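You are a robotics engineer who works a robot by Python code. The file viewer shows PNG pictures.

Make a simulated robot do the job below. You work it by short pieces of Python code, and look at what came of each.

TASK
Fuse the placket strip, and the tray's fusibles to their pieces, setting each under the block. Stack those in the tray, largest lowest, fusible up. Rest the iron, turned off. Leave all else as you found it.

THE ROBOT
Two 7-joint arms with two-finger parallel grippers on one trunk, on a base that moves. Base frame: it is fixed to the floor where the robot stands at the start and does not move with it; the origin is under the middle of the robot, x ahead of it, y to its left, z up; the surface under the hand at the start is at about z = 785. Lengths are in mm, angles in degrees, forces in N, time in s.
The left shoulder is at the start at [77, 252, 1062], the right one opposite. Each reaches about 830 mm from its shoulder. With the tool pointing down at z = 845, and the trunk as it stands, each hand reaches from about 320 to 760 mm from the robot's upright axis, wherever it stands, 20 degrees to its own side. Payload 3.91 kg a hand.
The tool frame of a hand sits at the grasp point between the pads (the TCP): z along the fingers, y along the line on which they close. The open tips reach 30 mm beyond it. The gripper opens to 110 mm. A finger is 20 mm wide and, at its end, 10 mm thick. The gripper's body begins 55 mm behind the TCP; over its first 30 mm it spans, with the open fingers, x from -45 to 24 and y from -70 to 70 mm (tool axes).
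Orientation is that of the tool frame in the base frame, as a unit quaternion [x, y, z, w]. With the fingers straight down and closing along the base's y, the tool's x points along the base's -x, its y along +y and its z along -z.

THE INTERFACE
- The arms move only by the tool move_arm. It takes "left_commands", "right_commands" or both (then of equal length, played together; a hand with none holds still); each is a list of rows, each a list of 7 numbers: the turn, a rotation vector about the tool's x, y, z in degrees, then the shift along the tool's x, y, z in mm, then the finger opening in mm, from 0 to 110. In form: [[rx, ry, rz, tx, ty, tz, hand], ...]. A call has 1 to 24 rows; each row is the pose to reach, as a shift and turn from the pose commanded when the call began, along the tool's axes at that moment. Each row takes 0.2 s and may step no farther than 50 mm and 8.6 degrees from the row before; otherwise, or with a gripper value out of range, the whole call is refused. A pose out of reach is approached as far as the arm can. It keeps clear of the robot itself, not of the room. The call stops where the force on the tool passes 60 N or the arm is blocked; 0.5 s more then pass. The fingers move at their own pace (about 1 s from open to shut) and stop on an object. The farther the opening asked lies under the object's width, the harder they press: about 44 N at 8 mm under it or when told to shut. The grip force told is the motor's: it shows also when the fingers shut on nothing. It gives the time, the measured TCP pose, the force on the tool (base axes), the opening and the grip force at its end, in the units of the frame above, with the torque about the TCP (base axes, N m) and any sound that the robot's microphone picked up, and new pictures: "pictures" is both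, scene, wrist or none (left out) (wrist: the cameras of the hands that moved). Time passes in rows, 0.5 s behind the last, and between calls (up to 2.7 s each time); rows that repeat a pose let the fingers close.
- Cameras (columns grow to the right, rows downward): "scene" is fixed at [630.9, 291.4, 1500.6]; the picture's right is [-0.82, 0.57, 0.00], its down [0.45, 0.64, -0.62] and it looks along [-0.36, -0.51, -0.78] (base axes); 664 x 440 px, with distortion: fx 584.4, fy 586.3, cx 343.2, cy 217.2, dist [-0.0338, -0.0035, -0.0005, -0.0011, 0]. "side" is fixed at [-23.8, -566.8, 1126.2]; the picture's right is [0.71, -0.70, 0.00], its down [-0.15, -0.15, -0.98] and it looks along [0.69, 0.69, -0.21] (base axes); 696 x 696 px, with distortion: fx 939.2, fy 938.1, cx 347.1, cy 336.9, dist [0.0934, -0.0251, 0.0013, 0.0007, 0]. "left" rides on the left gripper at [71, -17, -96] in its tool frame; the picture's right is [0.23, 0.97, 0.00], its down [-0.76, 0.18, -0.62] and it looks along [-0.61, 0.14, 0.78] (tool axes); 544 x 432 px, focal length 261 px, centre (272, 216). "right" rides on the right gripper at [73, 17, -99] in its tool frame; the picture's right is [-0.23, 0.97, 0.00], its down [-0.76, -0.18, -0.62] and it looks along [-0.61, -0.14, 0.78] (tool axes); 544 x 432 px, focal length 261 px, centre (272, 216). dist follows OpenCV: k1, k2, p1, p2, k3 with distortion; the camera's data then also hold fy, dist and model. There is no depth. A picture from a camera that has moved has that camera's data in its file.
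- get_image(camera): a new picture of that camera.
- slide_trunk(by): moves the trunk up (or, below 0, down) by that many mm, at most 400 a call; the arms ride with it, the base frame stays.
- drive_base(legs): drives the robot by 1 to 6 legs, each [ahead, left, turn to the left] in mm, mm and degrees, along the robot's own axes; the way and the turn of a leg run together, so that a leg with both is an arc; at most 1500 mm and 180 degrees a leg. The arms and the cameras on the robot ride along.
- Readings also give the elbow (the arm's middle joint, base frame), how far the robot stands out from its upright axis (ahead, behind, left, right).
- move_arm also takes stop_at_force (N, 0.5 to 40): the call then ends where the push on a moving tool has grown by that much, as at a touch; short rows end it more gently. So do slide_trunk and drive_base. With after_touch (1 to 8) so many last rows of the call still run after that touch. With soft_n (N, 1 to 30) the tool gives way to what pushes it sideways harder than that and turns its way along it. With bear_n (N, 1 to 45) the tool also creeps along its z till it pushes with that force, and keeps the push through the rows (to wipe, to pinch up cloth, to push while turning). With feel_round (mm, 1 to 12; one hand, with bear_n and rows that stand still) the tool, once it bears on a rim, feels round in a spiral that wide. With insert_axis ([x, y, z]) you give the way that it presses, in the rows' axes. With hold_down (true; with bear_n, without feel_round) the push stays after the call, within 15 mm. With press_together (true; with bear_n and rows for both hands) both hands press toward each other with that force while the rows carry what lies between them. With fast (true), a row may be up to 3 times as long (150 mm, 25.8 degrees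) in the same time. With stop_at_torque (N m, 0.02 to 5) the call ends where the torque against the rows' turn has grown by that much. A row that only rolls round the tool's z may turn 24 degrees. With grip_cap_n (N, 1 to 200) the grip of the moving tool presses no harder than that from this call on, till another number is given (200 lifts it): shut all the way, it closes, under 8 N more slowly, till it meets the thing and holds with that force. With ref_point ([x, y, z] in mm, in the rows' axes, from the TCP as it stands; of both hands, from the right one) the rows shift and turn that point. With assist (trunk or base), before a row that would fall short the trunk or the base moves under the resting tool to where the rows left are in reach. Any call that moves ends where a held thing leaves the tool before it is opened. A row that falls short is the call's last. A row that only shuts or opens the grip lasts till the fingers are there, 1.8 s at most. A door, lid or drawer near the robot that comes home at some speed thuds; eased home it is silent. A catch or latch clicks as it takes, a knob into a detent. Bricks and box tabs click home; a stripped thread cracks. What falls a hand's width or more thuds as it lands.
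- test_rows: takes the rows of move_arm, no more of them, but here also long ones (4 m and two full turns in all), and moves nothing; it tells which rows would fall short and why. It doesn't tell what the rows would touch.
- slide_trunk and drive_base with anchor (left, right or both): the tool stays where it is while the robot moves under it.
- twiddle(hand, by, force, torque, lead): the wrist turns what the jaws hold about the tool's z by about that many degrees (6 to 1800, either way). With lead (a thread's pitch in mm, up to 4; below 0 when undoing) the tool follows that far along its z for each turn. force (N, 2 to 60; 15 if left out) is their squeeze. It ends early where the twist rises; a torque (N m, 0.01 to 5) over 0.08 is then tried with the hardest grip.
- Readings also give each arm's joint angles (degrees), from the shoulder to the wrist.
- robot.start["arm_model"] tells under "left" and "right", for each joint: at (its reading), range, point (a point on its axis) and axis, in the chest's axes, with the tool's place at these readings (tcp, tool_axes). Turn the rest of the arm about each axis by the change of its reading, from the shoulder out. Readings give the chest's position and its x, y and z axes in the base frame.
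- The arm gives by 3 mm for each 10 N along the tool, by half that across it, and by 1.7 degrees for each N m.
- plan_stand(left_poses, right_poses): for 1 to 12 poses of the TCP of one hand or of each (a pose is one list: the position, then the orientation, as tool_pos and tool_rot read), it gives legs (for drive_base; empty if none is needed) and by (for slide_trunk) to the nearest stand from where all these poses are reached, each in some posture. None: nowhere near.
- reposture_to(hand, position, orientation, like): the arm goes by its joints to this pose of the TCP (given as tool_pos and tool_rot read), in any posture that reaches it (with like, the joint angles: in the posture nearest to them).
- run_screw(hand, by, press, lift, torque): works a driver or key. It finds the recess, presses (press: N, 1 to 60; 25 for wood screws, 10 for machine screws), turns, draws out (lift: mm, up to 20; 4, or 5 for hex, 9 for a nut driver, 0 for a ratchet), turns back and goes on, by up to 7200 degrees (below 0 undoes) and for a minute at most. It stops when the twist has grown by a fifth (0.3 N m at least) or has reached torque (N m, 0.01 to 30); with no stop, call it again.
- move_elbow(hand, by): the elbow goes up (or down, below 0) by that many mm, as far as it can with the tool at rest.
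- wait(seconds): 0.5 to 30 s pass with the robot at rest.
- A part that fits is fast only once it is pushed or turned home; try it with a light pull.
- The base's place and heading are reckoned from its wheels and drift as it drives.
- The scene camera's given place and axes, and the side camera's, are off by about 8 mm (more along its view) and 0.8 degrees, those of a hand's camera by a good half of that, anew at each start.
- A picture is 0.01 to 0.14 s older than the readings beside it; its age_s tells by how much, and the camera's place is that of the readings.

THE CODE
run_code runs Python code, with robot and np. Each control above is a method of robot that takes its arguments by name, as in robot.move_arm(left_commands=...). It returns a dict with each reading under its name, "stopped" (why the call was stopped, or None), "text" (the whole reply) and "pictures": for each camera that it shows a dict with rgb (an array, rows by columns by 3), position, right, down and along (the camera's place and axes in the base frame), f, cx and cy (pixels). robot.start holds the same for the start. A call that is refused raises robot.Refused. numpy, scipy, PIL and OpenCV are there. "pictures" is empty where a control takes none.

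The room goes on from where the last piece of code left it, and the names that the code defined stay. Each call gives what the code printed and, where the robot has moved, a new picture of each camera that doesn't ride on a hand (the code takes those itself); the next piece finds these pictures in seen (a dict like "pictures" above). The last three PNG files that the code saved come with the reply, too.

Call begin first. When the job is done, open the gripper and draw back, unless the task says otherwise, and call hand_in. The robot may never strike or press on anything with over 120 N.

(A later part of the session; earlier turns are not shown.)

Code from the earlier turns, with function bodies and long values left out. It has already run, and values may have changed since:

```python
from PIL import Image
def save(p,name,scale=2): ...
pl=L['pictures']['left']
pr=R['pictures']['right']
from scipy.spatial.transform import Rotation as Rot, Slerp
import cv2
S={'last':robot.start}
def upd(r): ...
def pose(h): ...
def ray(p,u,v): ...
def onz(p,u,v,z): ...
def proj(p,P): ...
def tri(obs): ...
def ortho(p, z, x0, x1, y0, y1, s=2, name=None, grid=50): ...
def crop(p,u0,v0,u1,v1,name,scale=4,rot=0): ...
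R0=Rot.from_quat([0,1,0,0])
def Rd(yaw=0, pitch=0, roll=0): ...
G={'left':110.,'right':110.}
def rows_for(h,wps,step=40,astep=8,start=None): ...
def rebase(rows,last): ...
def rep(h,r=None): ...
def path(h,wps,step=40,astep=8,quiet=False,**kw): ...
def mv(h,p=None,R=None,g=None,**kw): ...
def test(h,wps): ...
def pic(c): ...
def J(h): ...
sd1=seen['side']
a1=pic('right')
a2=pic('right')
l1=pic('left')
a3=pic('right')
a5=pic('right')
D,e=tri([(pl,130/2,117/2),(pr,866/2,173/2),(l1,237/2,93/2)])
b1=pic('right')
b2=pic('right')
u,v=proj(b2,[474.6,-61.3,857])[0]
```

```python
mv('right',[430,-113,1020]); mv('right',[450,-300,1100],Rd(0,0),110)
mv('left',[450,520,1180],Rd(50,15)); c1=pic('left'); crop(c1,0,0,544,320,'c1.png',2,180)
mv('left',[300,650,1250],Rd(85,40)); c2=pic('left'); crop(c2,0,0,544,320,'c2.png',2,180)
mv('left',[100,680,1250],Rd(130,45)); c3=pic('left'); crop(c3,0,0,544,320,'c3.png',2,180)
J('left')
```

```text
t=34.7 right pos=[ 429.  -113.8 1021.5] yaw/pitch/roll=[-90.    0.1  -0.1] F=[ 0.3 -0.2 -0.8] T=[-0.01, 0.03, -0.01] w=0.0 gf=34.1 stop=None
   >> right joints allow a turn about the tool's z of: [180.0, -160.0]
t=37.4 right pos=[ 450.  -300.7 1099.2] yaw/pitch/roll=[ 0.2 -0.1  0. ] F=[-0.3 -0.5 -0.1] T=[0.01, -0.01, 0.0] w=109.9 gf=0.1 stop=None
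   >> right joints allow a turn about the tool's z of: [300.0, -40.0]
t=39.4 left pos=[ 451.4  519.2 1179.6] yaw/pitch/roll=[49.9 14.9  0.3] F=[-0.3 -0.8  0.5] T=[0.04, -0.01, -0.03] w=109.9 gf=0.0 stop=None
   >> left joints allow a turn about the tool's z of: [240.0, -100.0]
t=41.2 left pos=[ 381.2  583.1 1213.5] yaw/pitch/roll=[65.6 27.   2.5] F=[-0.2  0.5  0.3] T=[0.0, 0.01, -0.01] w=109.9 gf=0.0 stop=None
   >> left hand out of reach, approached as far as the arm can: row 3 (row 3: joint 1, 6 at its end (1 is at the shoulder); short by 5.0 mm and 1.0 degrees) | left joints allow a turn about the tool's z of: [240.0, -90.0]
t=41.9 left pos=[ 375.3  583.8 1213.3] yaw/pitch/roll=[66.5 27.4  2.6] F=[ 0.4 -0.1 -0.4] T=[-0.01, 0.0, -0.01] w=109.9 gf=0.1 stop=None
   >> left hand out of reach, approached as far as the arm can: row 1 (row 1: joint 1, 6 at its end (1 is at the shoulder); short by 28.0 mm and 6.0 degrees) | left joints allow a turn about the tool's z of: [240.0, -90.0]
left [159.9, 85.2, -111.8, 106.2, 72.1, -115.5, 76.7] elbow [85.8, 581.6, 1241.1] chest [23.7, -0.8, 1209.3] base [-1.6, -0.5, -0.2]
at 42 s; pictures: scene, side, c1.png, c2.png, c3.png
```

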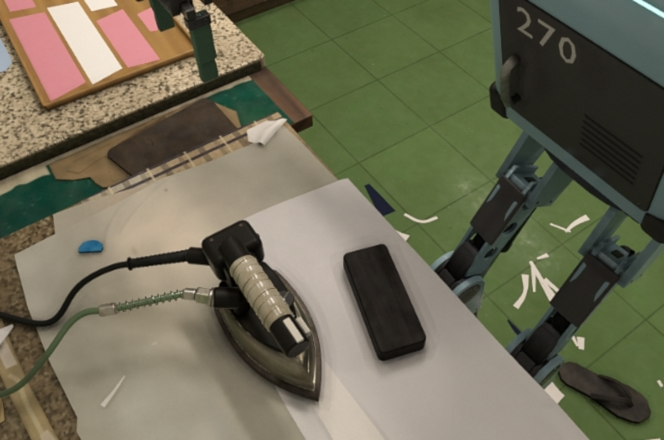

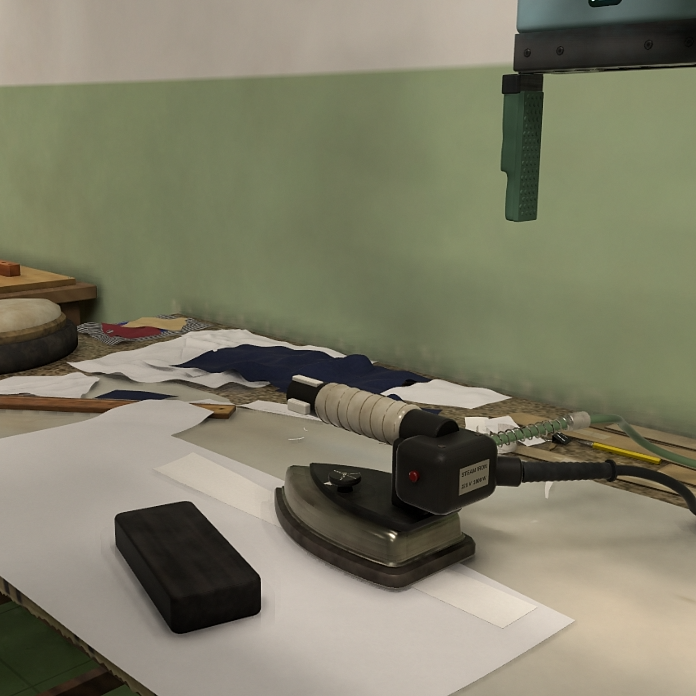

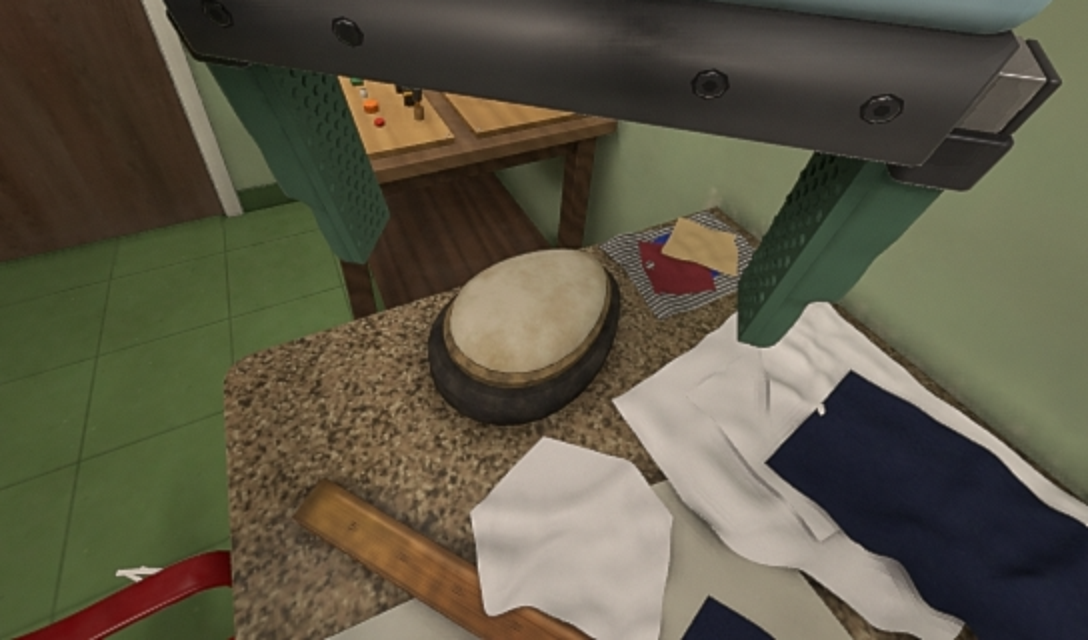

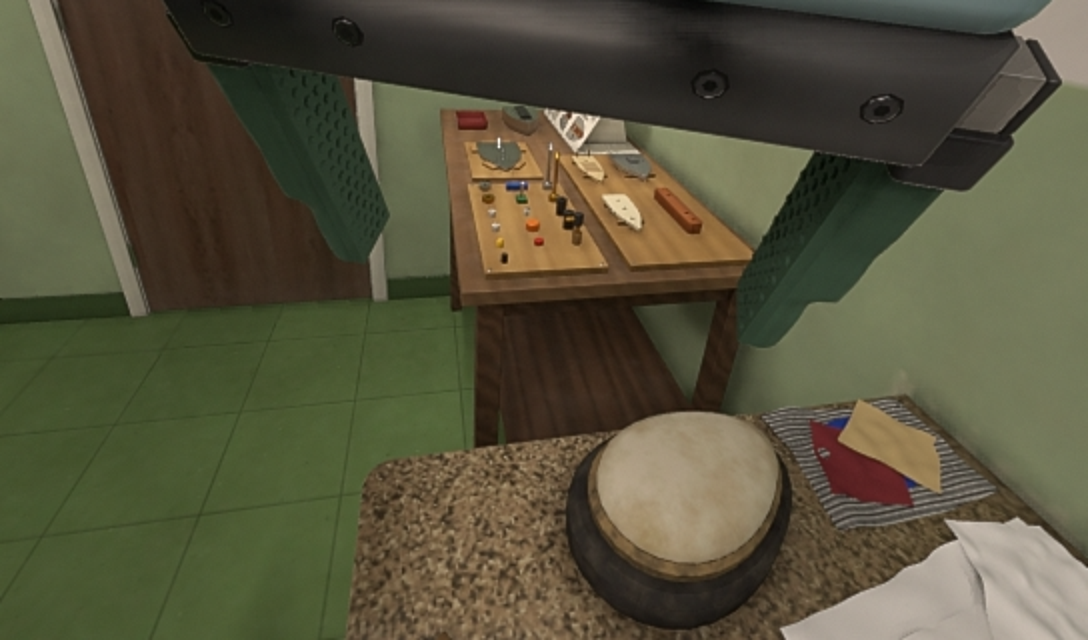

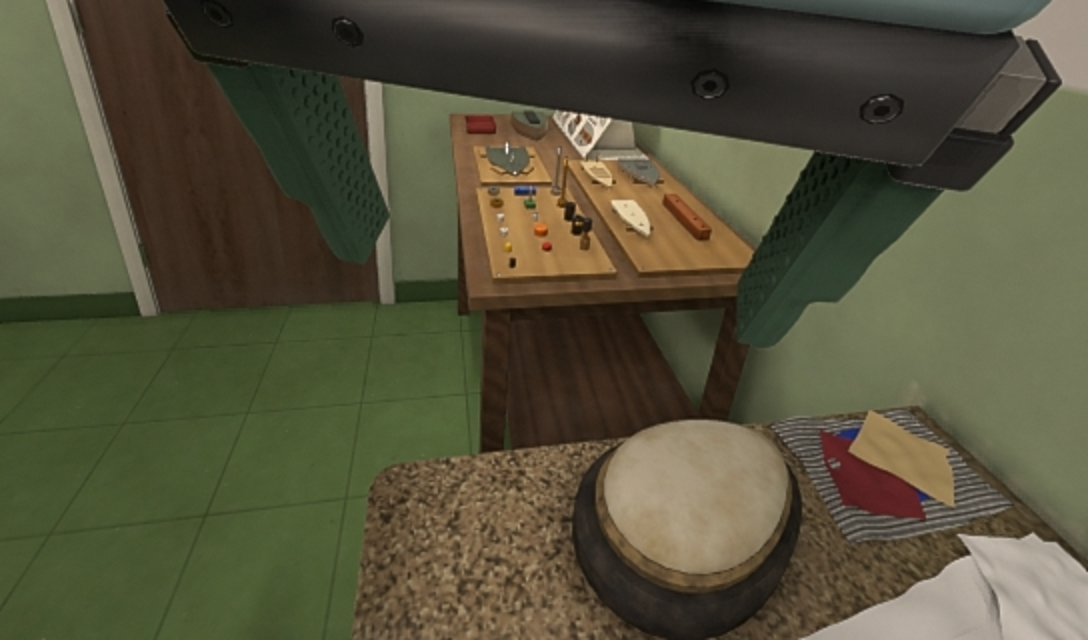

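```python
mv('left',[450,520,1160],Rd(40,10))
mv('left',[380,380,1130],Rd(0,-5)); c4=pic('left'); crop(c4,0,0,544,320,'c1.png',2,180)
mv('left',[720,200,1060],Rd(0,5)); c5=pic('left'); crop(c5,0,0,544,320,'c2.png',2,180)
mv('left',[430,380,1130],Rd(0,0))
mv('right',[720,-200,1060],Rd(0,5)); c6=pic('right'); crop(c6,0,0,544,320,'c3.png',2,180)
mv('right',[450,-300,1100],Rd(0,0))
```

```text
t=43.5 left pos=[ 451.3  522.5 1160.3] yaw/pitch/roll=[40.3 10.  -0.4] F=[-0.6 -0.3 -0.1] T=[-0.01, 0.01, -0.01] w=109.9 gf=0.0 stop=None
   >> left joints allow a turn about the tool's z of: [230.0, -110.0]
t=45.2 left pos=[ 377.3  377.7 1129.7] yaw/pitch/roll=[-0.4 -4.9  0.3] F=[-0.2 -0.4  0.5] T=[0.04, 0.02, -0.02] w=109.9 gf=0.1 stop=None
   >> left joints allow a turn about the tool's z of: [210.0, -130.0]
t=48.1 left pos=[ 697.3  214.  1064.2] yaw/pitch/roll=[ 0.   4.2 -0.3] F=[0.2 0.4 0.1] T=[0.0, 0.01, -0.01] w=109.9 gf=0.1 stop=None
   >> left hand out of reach, approached as far as the arm can: row 10 (row 10: the arm is stretched; short by 29.0 mm and 1.0 degrees) | left joints allow a turn about the tool's z of: [180.0, -160.0]
t=50.9 left pos=[ 428.1  376.8 1131.1] yaw/pitch/roll=[0.2 0.2 0.3] F=[ 0.4  0.1 -0.7] T=[0.01, 0.03, 0.01] w=109.9 gf=0.0 stop=None
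   >> left joints allow a turn about the tool's z of: [210.0, -130.0]
t=53.3 right pos=[ 697.6 -206.9 1063. ] yaw/pitch/roll=[-0.   4.5  0.1] F=[1.  0.5 0.8] T=[-0.01, 0.02, -0.04] w=109.9 gf=0.1 stop=None
   >> right hand out of reach, approached as far as the arm can: row 8 (row 8: the arm is stretched; short by 24.0 mm and 0.0 degrees) | right joints allow a turn about the tool's z of: [340.0, 0.0]
t=55.5 right pos=[ 448.6 -301.7 1100.3] yaw/pitch/roll=[ 0.2  0.6 -0. ] F=[-0.5 -0.4 -0.3] T=[0.01, 0.02, 0.01] w=109.9 gf=0.0 stop=None
   >> right joints allow a turn about the tool's z of: [300.0, -40.0]
at 56 s; pictures: scene, side, c1.png, c2.png, c3.png
```

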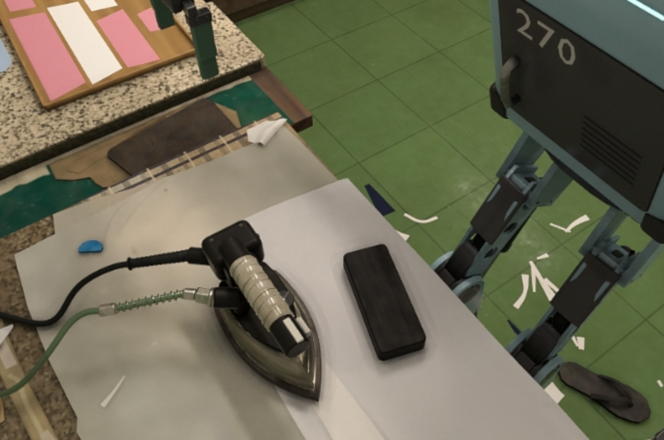

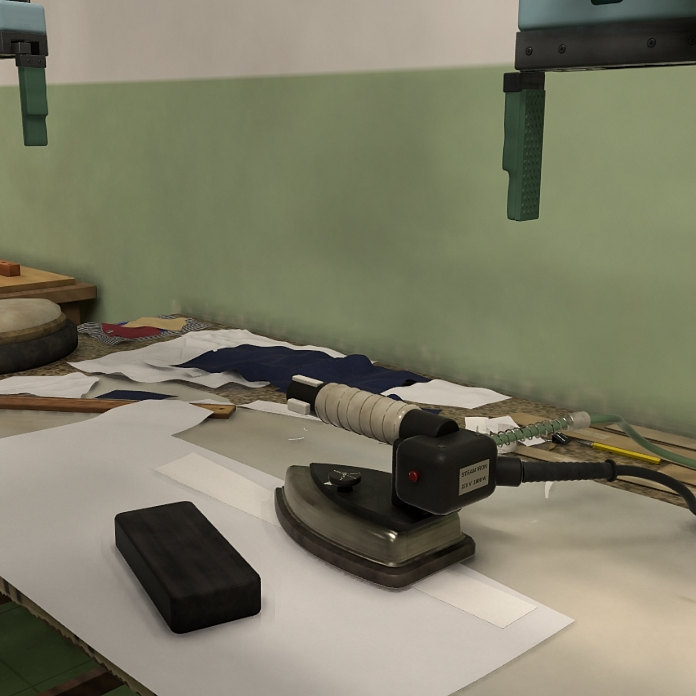

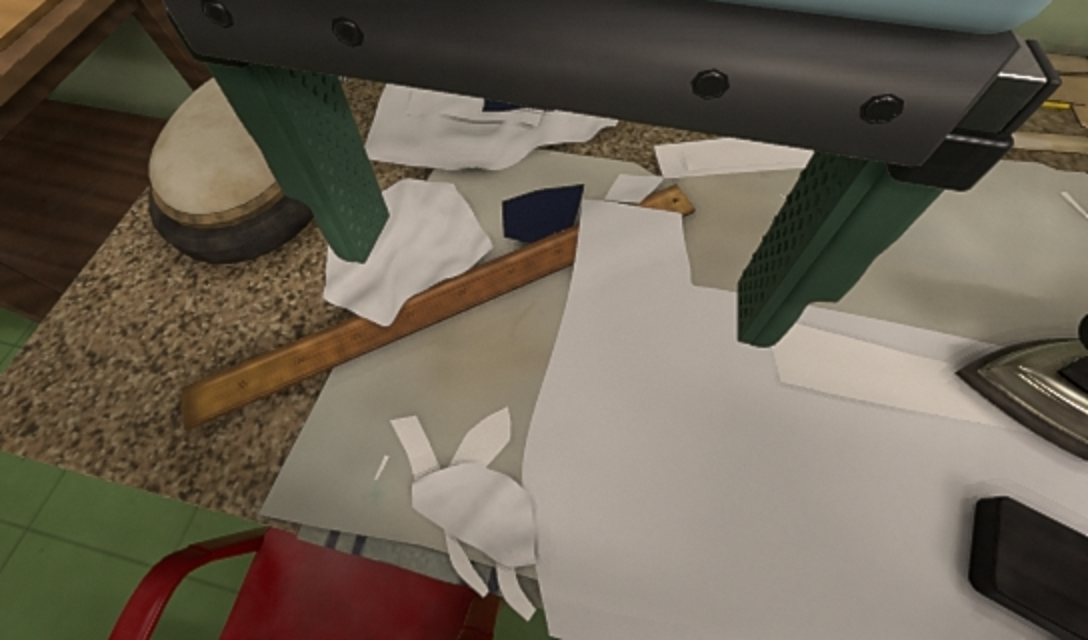

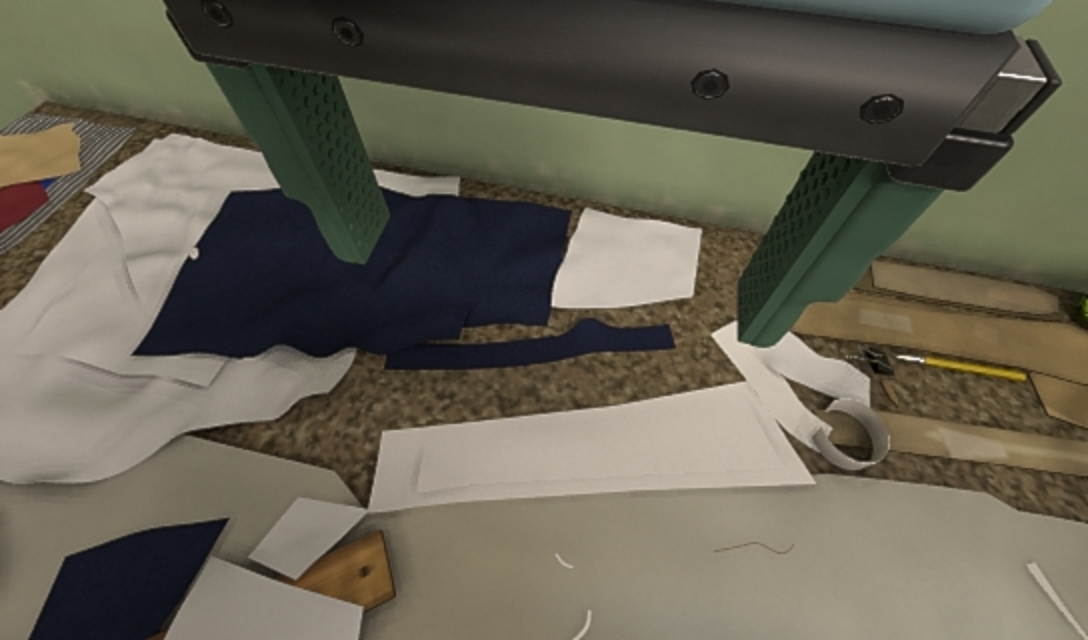

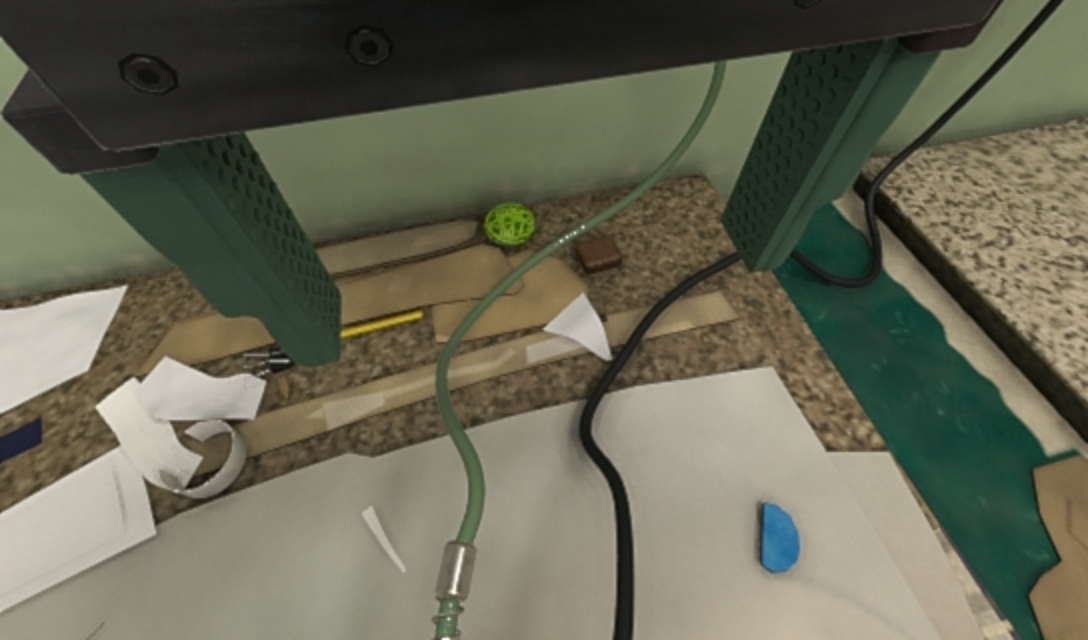

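```python
cal=[]
for p,R in [([430,-560,1060],Rd(-30,0)),([380,-650,1020],Rd(-60,0)),([420,-680,980],Rd(-90,0)),([440,-660,980],Rd(-130,-5)),([460,-660,950],Rd(-90,-10,10)),([480,-650,980],Rd(-30,0,-10)),([470,-640,950],Rd(0,-10)),([380,-660,930],Rd(-10,10))]:
    mv('right',p,R,quiet=True); upd(robot.wait(seconds=0.5)); rep('right'); cal.append(pic('right'))
J('right')
Image.fromarray(np.vstack([np.hstack([c['rgb'][:300] for c in cal[i:i+2]]) for i in (0,2,4,6)])).save('c1.png')
```

```text
t=58.0 right pos=[ 430.6 -559.2 1060.9] yaw/pitch/roll=[-30.   -0.2  -0.4] F=[ 0.7 -0.4  0.9] T=[0.0, 0.0, -0.04] w=109.9 gf=0.0 stop=None
t=59.7 right pos=[ 378.4 -649.3 1018.8] yaw/pitch/roll=[-60.    0.    0.2] F=[ 0.4 -0.3 -0.3] T=[0.0, -0.01, 0.01] w=109.9 gf=0.0 stop=None
t=61.4 right pos=[ 422.1 -680.   979.2] yaw/pitch/roll=[-89.9  -0.1  -0.1] F=[ 0.2 -0.1 -0.2] T=[0.01, 0.0, 0.03] w=109.9 gf=0.1 stop=None
t=63.5 right pos=[ 439.7 -659.7  981.3] yaw/pitch/roll=[-130.1   -4.8   -0.3] F=[-0.4  0.2  1.2] T=[-0.02, -0.02, 0.01] w=109.9 gf=0.1 stop=None
t=65.6 right pos=[ 458.6 -661.2  949.5] yaw/pitch/roll=[-90.1 -10.   10.7] F=[-0.4 -0.5 -1.1] T=[0.05, 0.03, 0.03] w=109.9 gf=0.1 stop=None
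t=68.3 right pos=[ 480.9 -648.9  979.2] yaw/pitch/roll=[-29.9  -0.4 -10.2] F=[ 0.4 -0.6  0.5] T=[0.01, -0.02, 0.0] w=109.9 gf=0.0 stop=None
t=69.9 right pos=[ 476.  -645.7  966.1] yaw/pitch/roll=[-17.9  -4.9  -6.7] F=[ 0.4  0.9 -0.4] T=[-0.04, -0.02, 0.0] w=109.9 gf=0.0 stop=None
t=71.5 right pos=[ 411.8 -652.5  944.8] yaw/pitch/roll=[-12.9   5.   -2.3] F=[-0.4  0.9  0.3] T=[-0.03, -0.04, -0.01] w=109.9 gf=0.0 stop=None
right [103.0, 84.3, -97.6, 78.3, -90.9, 72.6, -172.4] elbow [103.3, -579.2, 1199.1] chest [20.9, -0.7, 1215.1] base [-1.6, -0.5, -0.2]
at 71 s; pictures: scene, side, c1.png
```

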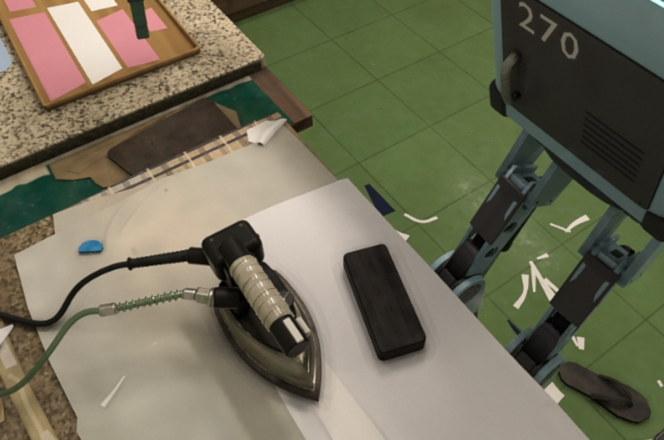

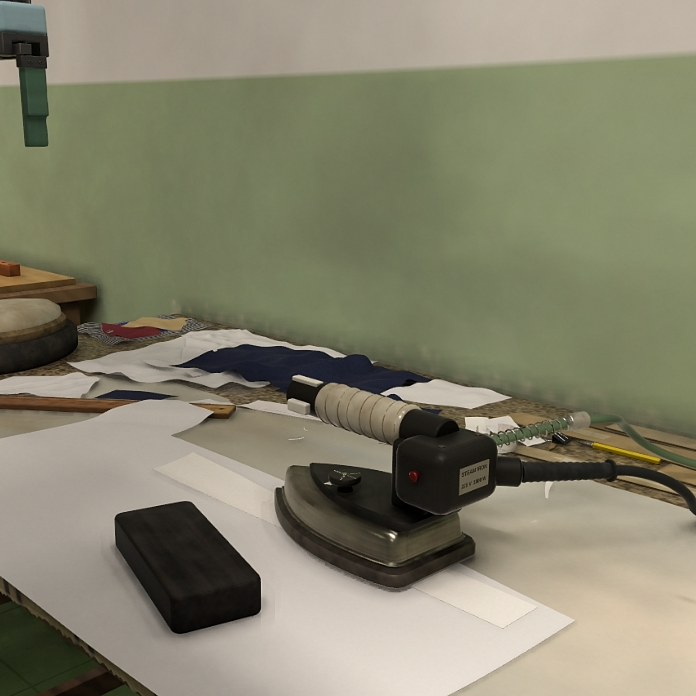

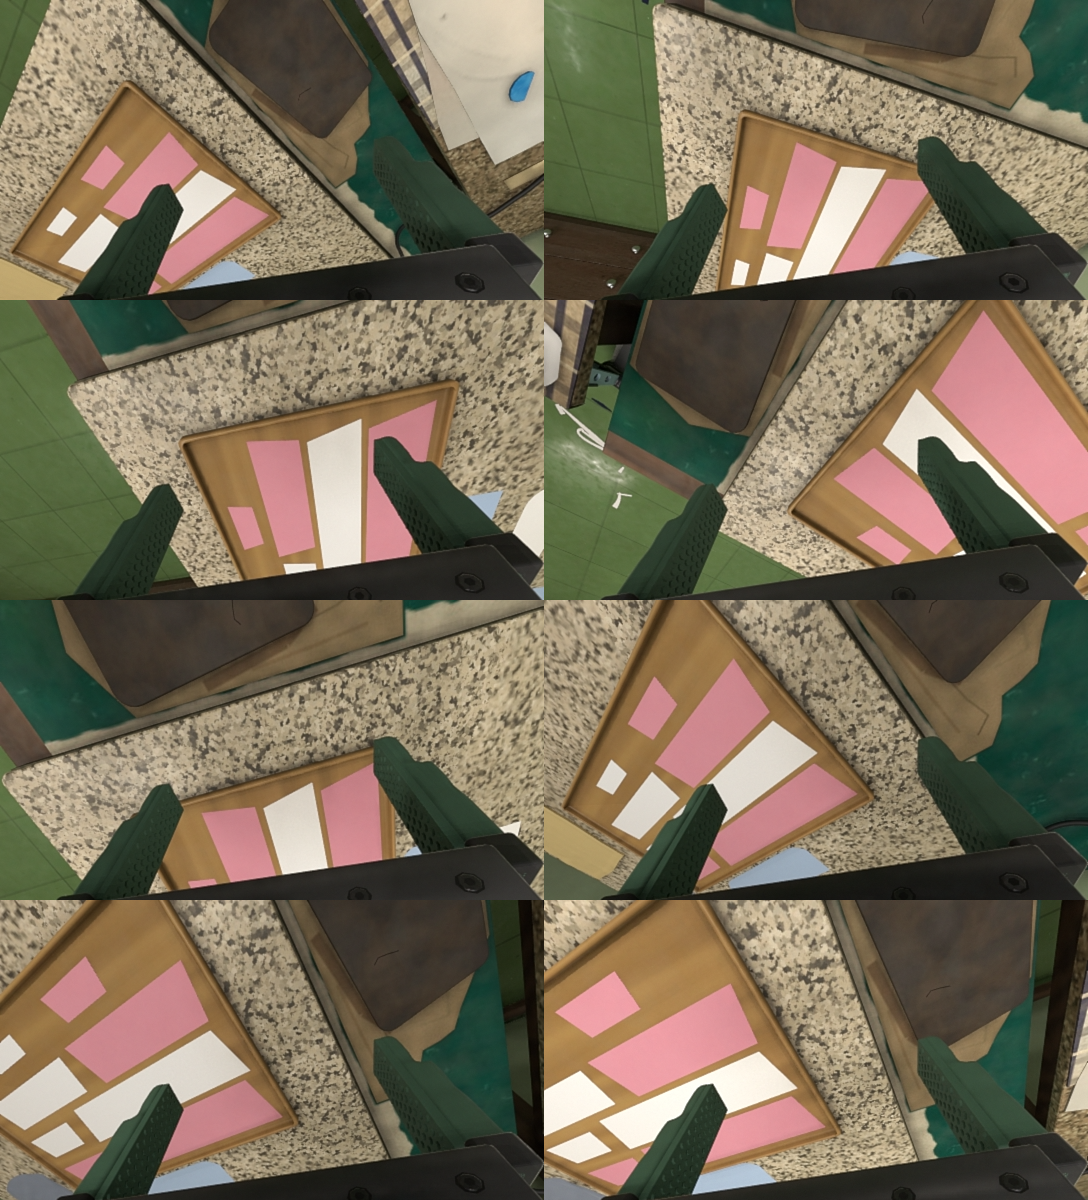

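```python
from scipy.optimize import least_squares
def corr(p,d):
    q=dict(p); M=np.array([p['right'],p['down'],p['along']],float).T
    q['position']=np.array(p['position'],float)+M@np.array(d[3:6])
    M2=M@Rot.from_rotvec(np.radians(d[:3])).as_matrix()
    q['right'],q['down'],q['along']=M2.T
    return q
def onz_n(p,uv,z):
    x=(uv[:,0]-p['cx'])/p['f']; y=(uv[:,1]-p['cy'])/p['f']
    d=np.array(p['along'])[None]+x[:,None]*np.array(p['right'])[None]+y[:,None]*np.array(p['down'])[None]
    o=np.array(p['position']); return o+d*((z-o[2])/d[:,2])[:,None]
def matches(views,z,box,s=1.5,excl=None,tol=25):
    sift=cv2.SIFT_create(4000); F=[]
    x0,x1,y0,y1=box
    for p in views:
        im=ortho(p,z,x0,x1,y0,y1,s=s,grid=0); g=cv2.cvtColor(im,cv2.COLOR_RGB2GRAY)
        k,de=sift.detectAndCompute(g,None)
        P=np.array([[x1-a.pt[1]/s,y1-a.pt[0]/s,z] for a in k]).reshape(-1,3)
        ok=np.ones(len(P),bool) if excl is None else ~excl(P)
        F.append((P[ok],de[ok] if de is not None else None))
    out=[]
    bf=cv2.BFMatcher()
    for i in range(len(views)):
        for j in range(i+1,len(views)):
            if len(F[i][0])<10 or len(F[j][0])<10: continue
            m=[a for a,b in bf.knnMatch(F[i][1],F[j][1],k=2) if a.distance<0.7*b.distance]
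            if len(m)<12: continue
            A=F[i][0][[a.queryIdx for a in m]];B=F[j][0][[a.trainIdx for a in m]]
            ok=np.linalg.norm(A-B,axis=1)<tol; A=A[ok];B=B[ok]
            if len(A)<12: continue
            H,inl=cv2.findHomography(A[:,:2],B[:,:2],cv2.RANSAC,1.0)
            if H is None: continue
            inl=inl.ravel()>0
            if inl.sum()<12: continue
            idx=np.where(inl)[0]; idx=idx[np.linspace(0,len(idx)-1,min(60,len(idx))).astype(int)]
            out.append((i,j,proj(views[i],A[idx]),proj(views[j],B[idx])))
    return out
views=cal+[a1,a2,a3,a5]
ex=lambda P:(P[:,0]>280)&(P[:,0]<625)&(P[:,1]<-690)
M=matches(views,785,(210,900,-1000,-615),excl=ex,tol=40); print(len(M),sum(len(m[2]) for m in M))
def res(x):
    V=[corr(p,x[:6]) for p in views]
    return np.concatenate([(onz_n(V[i],a,x[6])-onz_n(V[j],b,x[6]))[:,:2].ravel() for i,j,a,b in M]+[x[:3]/0.5*3,x[3:6]/4*3])
x0=np.array([0,0,0,0,0,0,785.]); print(np.sqrt(np.mean(res(x0)**2)))
so=least_squares(res,x0,loss='soft_l1'); print(np.round(so.x,2).tolist(),np.sqrt(np.mean(res(so.x)**2)))
V=[corr(p,so.x[:6]) for p in views]
for i,j,a,b in M[:40]: print(i,j,len(a),np.round((onz_n(V[i],a,so.x[6])-onz_n(V[j],b,so.x[6])).mean(0)[:2],1),end='; ')
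```

```text
65 3900
9.051374548354955
[-0.62, -0.11, -0.0, 2.34, -2.78, 4.81, 752.58] 1.1746872473321435
0 1 60 [0.9 2. ]; 0 2 60 [1.2 2.2]; 0 3 60 [1.3 0.8]; 0 4 60 [-0.5  1.2]; 0 5 60 [-0.2  2.7]; 0 6 60 [0.5 1.9]; 0 7 60 [-0.   1.3]; 0 8 60 [0.7 2.7]; 0 9 60 [0.8 1.3]; 0 10 60 [0.9 3.6]; 0 11 60 [0.1 2.2]; 1 2 60 [0.  0.1]; 1 3 60 [-0.4 -1.1]; 1 4 60 [-1.3 -0.6]; 1 5 60 [-0.7  0.4]; 1 6 60 [ 0.4 -0.1]; 1 7 60 [-0.1 -0.6]; 1 8 60 [-0.5  0.4]; 1 9 60 [-0.2 -0.8]; 1 10 60 [-0.9  0.5]; 1 11 60 [1.6 0.1]; 2 3 60 [-0.4 -1.2]; 2 4 60 [-1.5 -0.8]; 2 5 60 [-0.8  0.3]; 2 6 60 [ 0.1 -0.3]; 2 7 60 [-0.4 -0.8]; 2 8 60 [-0.4  0.5]; 2 9 60 [-0.5 -1.1]; 2 10 60 [-0.5  1. ]; 2 11 60 [ 1.1 -0.6]; 3 4 60 [-0.9  0.4]; 3 5 60 [-0.2  1.3]; 3 6 60 [0.7 0.7]; 3 7 60 [0.1 0.2]; 3 8 60 [-0.2  1.5]; 3 9 60 [-0.6  0.2]; 3 10 60 [-0.7  1.8]; 4 5 60 [0.7 1. ]; 4 6 60 [1.7 0.4]; 4 7 60 [ 1.3 -0.1];
at 71 s; pictures: none, as the robot has not moved
```

```python
CAL={'right':so.x[:6].copy(),'left':np.zeros(6)}
def cp(p,h='right'): return corr(p,CAL[h])
def cpic(h): return cp(pic(h),h)
A1,A2,A3=cp(a1),cp(a2),cp(a3); C=[cp(c) for c in cal]
# scratch on the rest
print('rest scratch',tri([(A1,503/2,305/2),(A2,762/2,40/2),(C[0],303,97),(C[6],385,58)]))
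print('pink corner',tri([(A2,583/2,280/2),(A3,533/2,62/2),(C[0],169,133),(C[2],246,141)]))
print('tray corner',tri([(A2,497/2,246/2),(A3,410/2,28/2),(C[0],126,82),(C[2],181,139)]))
print('chalk',tri([(A1,815/2,259/2),(cp(pr),462/2,453/2),(C[0],522,86)]))
print('shirt corner',tri([(A1,793/2,39/2),(cp(pr),508/2,280/2)]))
B1=cp(b1);B2=cp(b2);PR=cp(pr)
print('dial',tri([(B1,556/2,293/2),(PR,866/2,173/2),(B2,689/2,91/2)]))
print('strip corner',tri([(B1,311/2,309/2),(PR,532/2,198/2)]))
ortho(A1,680,200,800,-750,-300,s=1.6,name='o1.png')
ortho(A3,757,250,700,-1300,-680,s=1.8,name='o2.png')
ortho(B1,787,300,650,-300,300,s=1.8,name='o3.png')
```

```text
rest scratch (array([ 483.8, -546.6,  735.8]), array([2.3, 1.4, 3.7, 0.3]))
pink corner (array([ 378.3, -732.3,  758. ]), array([1.2, 1.3, 1.3, 1.8]))
tray corner (array([ 299.4, -709.9,  761.8]), array([1.2, 0.9, 0.4, 0.4]))
chalk (array([ 654.7, -332.3,  788.1]), array([0.8, 0.5, 0.5]))
shirt corner (array([ 518.1, -252.4,  782.6]), array([0.8, 0.8]))
dial (array([478.6, -60.6, 852.3]), array([0.2, 1.3, 1.1]))
strip corner (array([ 469.7, -223.7,  785.8]), array([0.6, 0.6]))
at 71 s; pictures: o1.png, o2.png, o3.png
```

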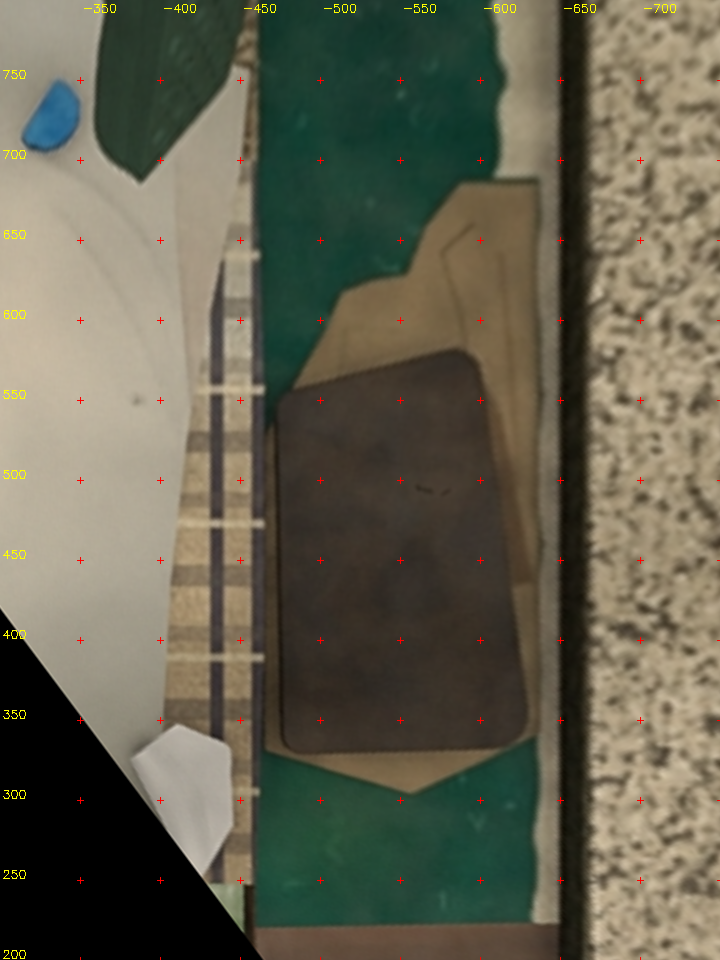

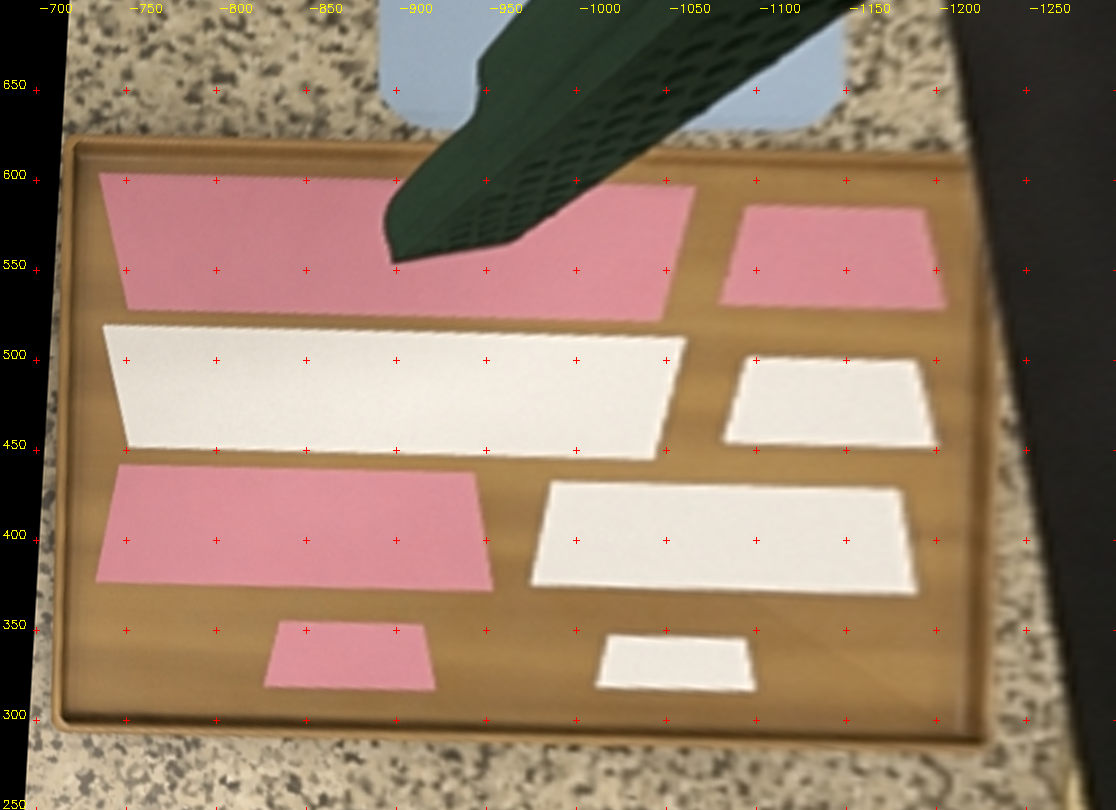

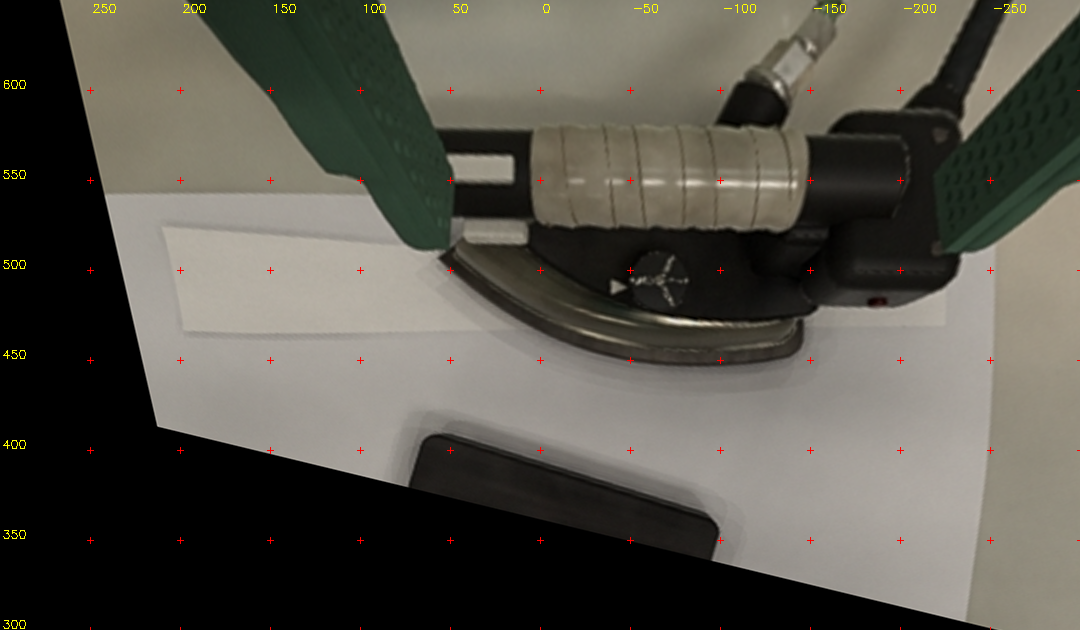

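```python
def path(h,wps,step=40,astep=8,quiet=False,**kw):
    rows,g=rows_for(h,wps,step,astep)
    while rows:
        ch,rest=rows[:24],rows[24:]
        r=upd(robot.move_arm(**{h+'_commands':ch},**kw))
        G[h]=ch[-1][6]
        bad=r['stopped'] or 'out of reach' in r['text']
        if bad or not rest: break
        rows=rebase(rest,ch[-1])
    if not quiet or bad or 'sound' in r['text'] or 'heard' in r['text']: rep(h,r)
    r['bad']=bad
    return r
def rep(h,r=None):
    r=r or S['last']
    p=np.array(r[h+'_tool_pos']); R=Rot.from_quat(r[h+'_tool_rot'])
    e=(R*R0.inv()).as_euler('ZYX',degrees=True)
    print(f"t={r['time_s']} {h} pos={p} ypr={np.array([e[0],-e[1],e[2]])} F={np.array(r[h+'_wrist_force'])} T={r[h+'_wrist_torque']} w={r[h+'_gripper_width']} gf={r[h+'_grip_force']} stop={r['stopped']}")
    extra=[l for l in r['text'].split('\n') if l.strip() and not any(l.startswith(k) for k in ['time_s','left_','right_','trunk travel','robot x','stands out','chest ','left joints allow','right joints allow'])]
    if extra: print('   >>',' | '.join(extra))
mv('right',[450,-560,960],Rd(-90,-10)); d1=cpic('right'); crop(d1,0,0,544,320,'c1.png',2,180)
mv('right',[200,-560,1000],Rd(-90,0)); d2=cpic('right'); crop(d2,0,0,544,320,'c2.png',2,180)
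mv('right',[120,-560,1000],Rd(-150,0)); d3=cpic('right'); crop(d3,0,0,544,320,'c3.png',2,180)
J('right'); print(S['last']['stands out'])
```

```text
t=73.9 right pos=[ 449.  -560.4  959.1] ypr=[-89.8 -10.2   0. ] F=[-0.5  0.3 -0.1] T=[0.02, -0.02, 0.01] w=109.9 gf=0.0 stop=None
t=75.9 right pos=[ 203.8 -558.5 1002. ] ypr=[-89.8   0.4   0.1] F=[ 0.3 -0.6 -0.1] T=[-0.02, 0.01, 0.0] w=109.9 gf=0.1 stop=None
t=78.0 right pos=[ 117.6 -560.8  998. ] ypr=[-150.3   -0.2   -0.2] F=[-0.4 -0.3 -0.4] T=[0.01, -0.01, 0.01] w=109.9 gf=0.1 stop=None
right [106.0, 137.3, -93.9, 131.4, -92.2, 85.0, -35.7] elbow [-183.3, -501.4, 1215.6] chest [20.6, -0.8, 1216.0] base [-1.6, -0.5, -0.2]
[480.0, 280.0, 622.0, 627.0]
at 78 s; pictures: scene, side, c1.png, c2.png, c3.png
```

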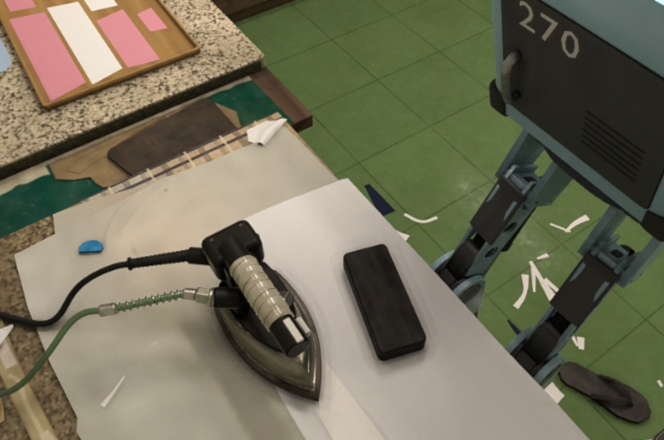

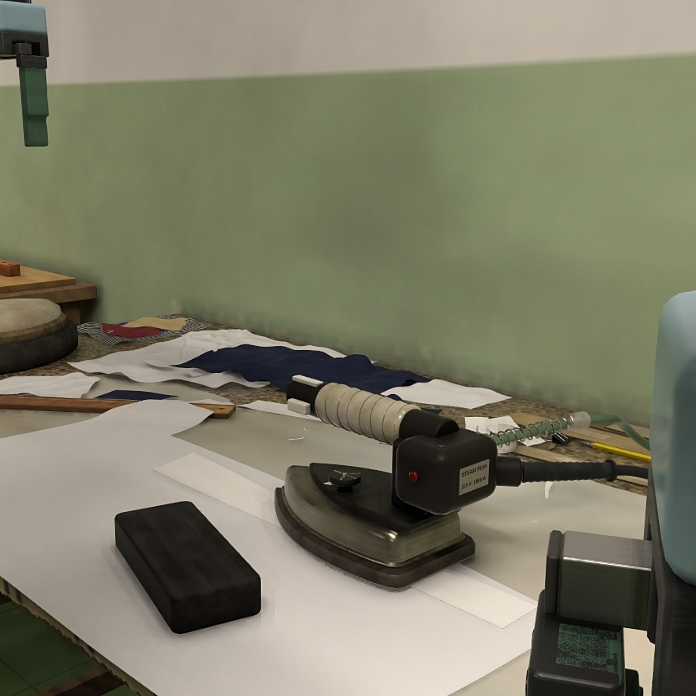

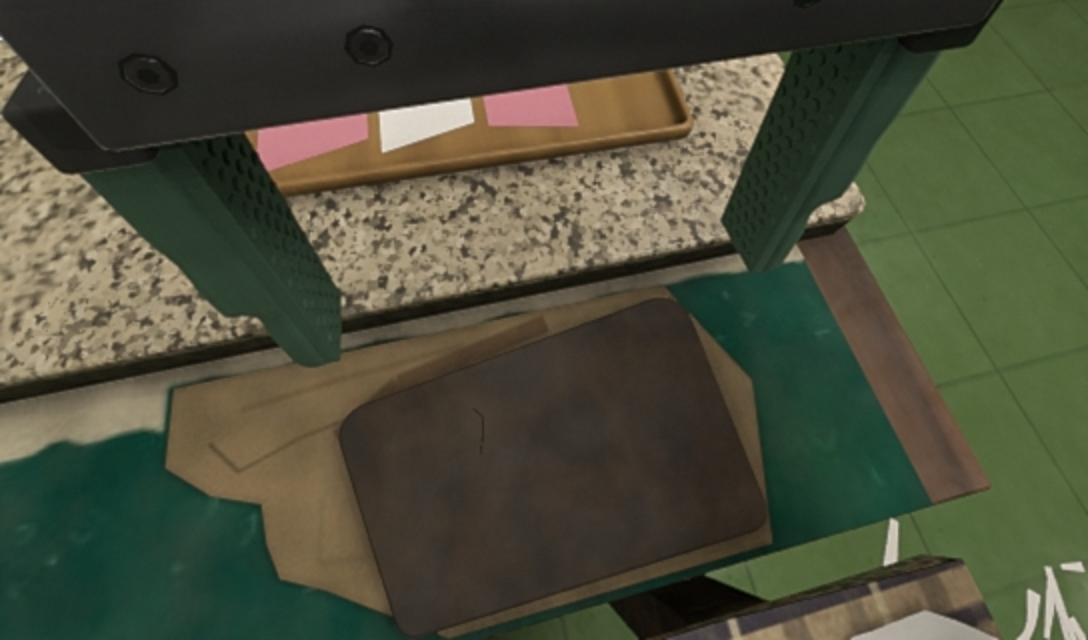

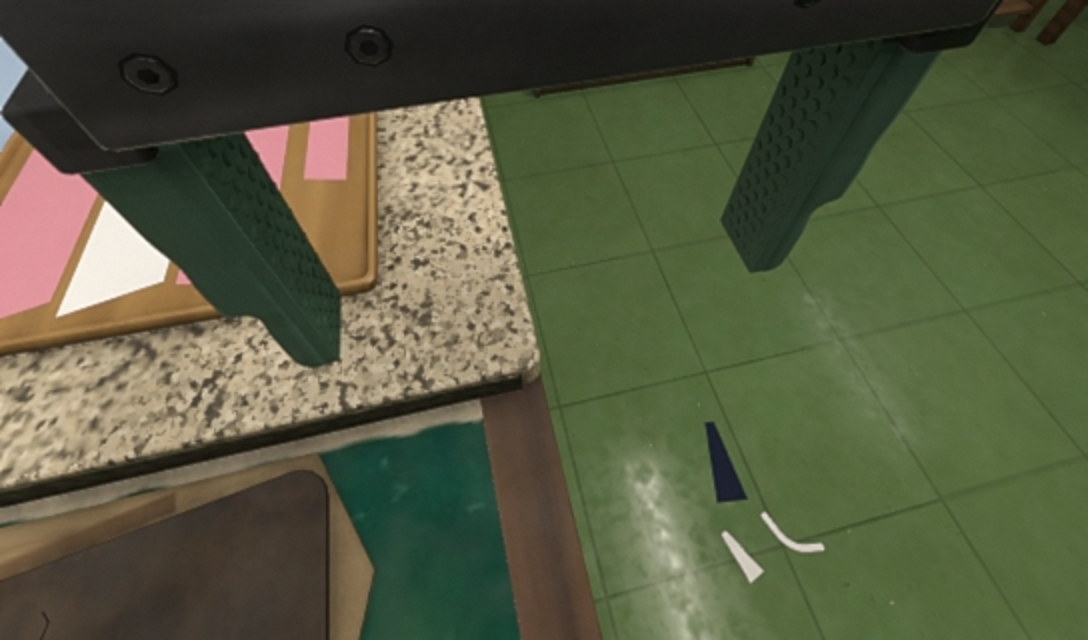

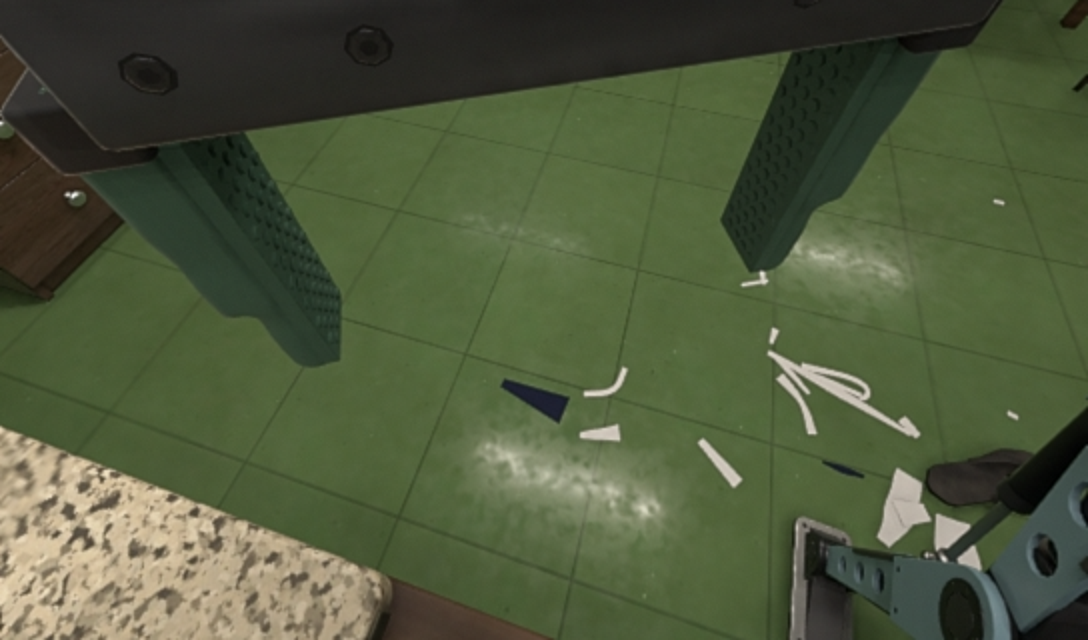

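```python
def un(u,v): return 544-u/2,320-v/2
print('scratch kink',tri([(d1,*un(485,415)),(d2,*un(49,620))]))
ims=[]
for z in (725,735):
    ims.append(np.hstack([ortho(v,z,280,600,-640,-400,s=1.2,grid=50) for v in (d1,A1,C[0],C[6])]))
Image.fromarray(np.vstack(ims)).save('o1.png')
mv('right',[300,-450,1050],Rd(-60,0))
```

```text
scratch kink (array([ 479.1, -552.7,  737.3]), array([0.4, 0.4]))
t=80.9 right pos=[ 298.5 -449.3 1048.2] ypr=[-59.7  -0.1  -0.3] F=[-0.2  0.2  0.3] T=[0.0, -0.01, -0.01] w=109.9 gf=0.1 stop=None
at 81 s; pictures: scene, side, o1.png
```

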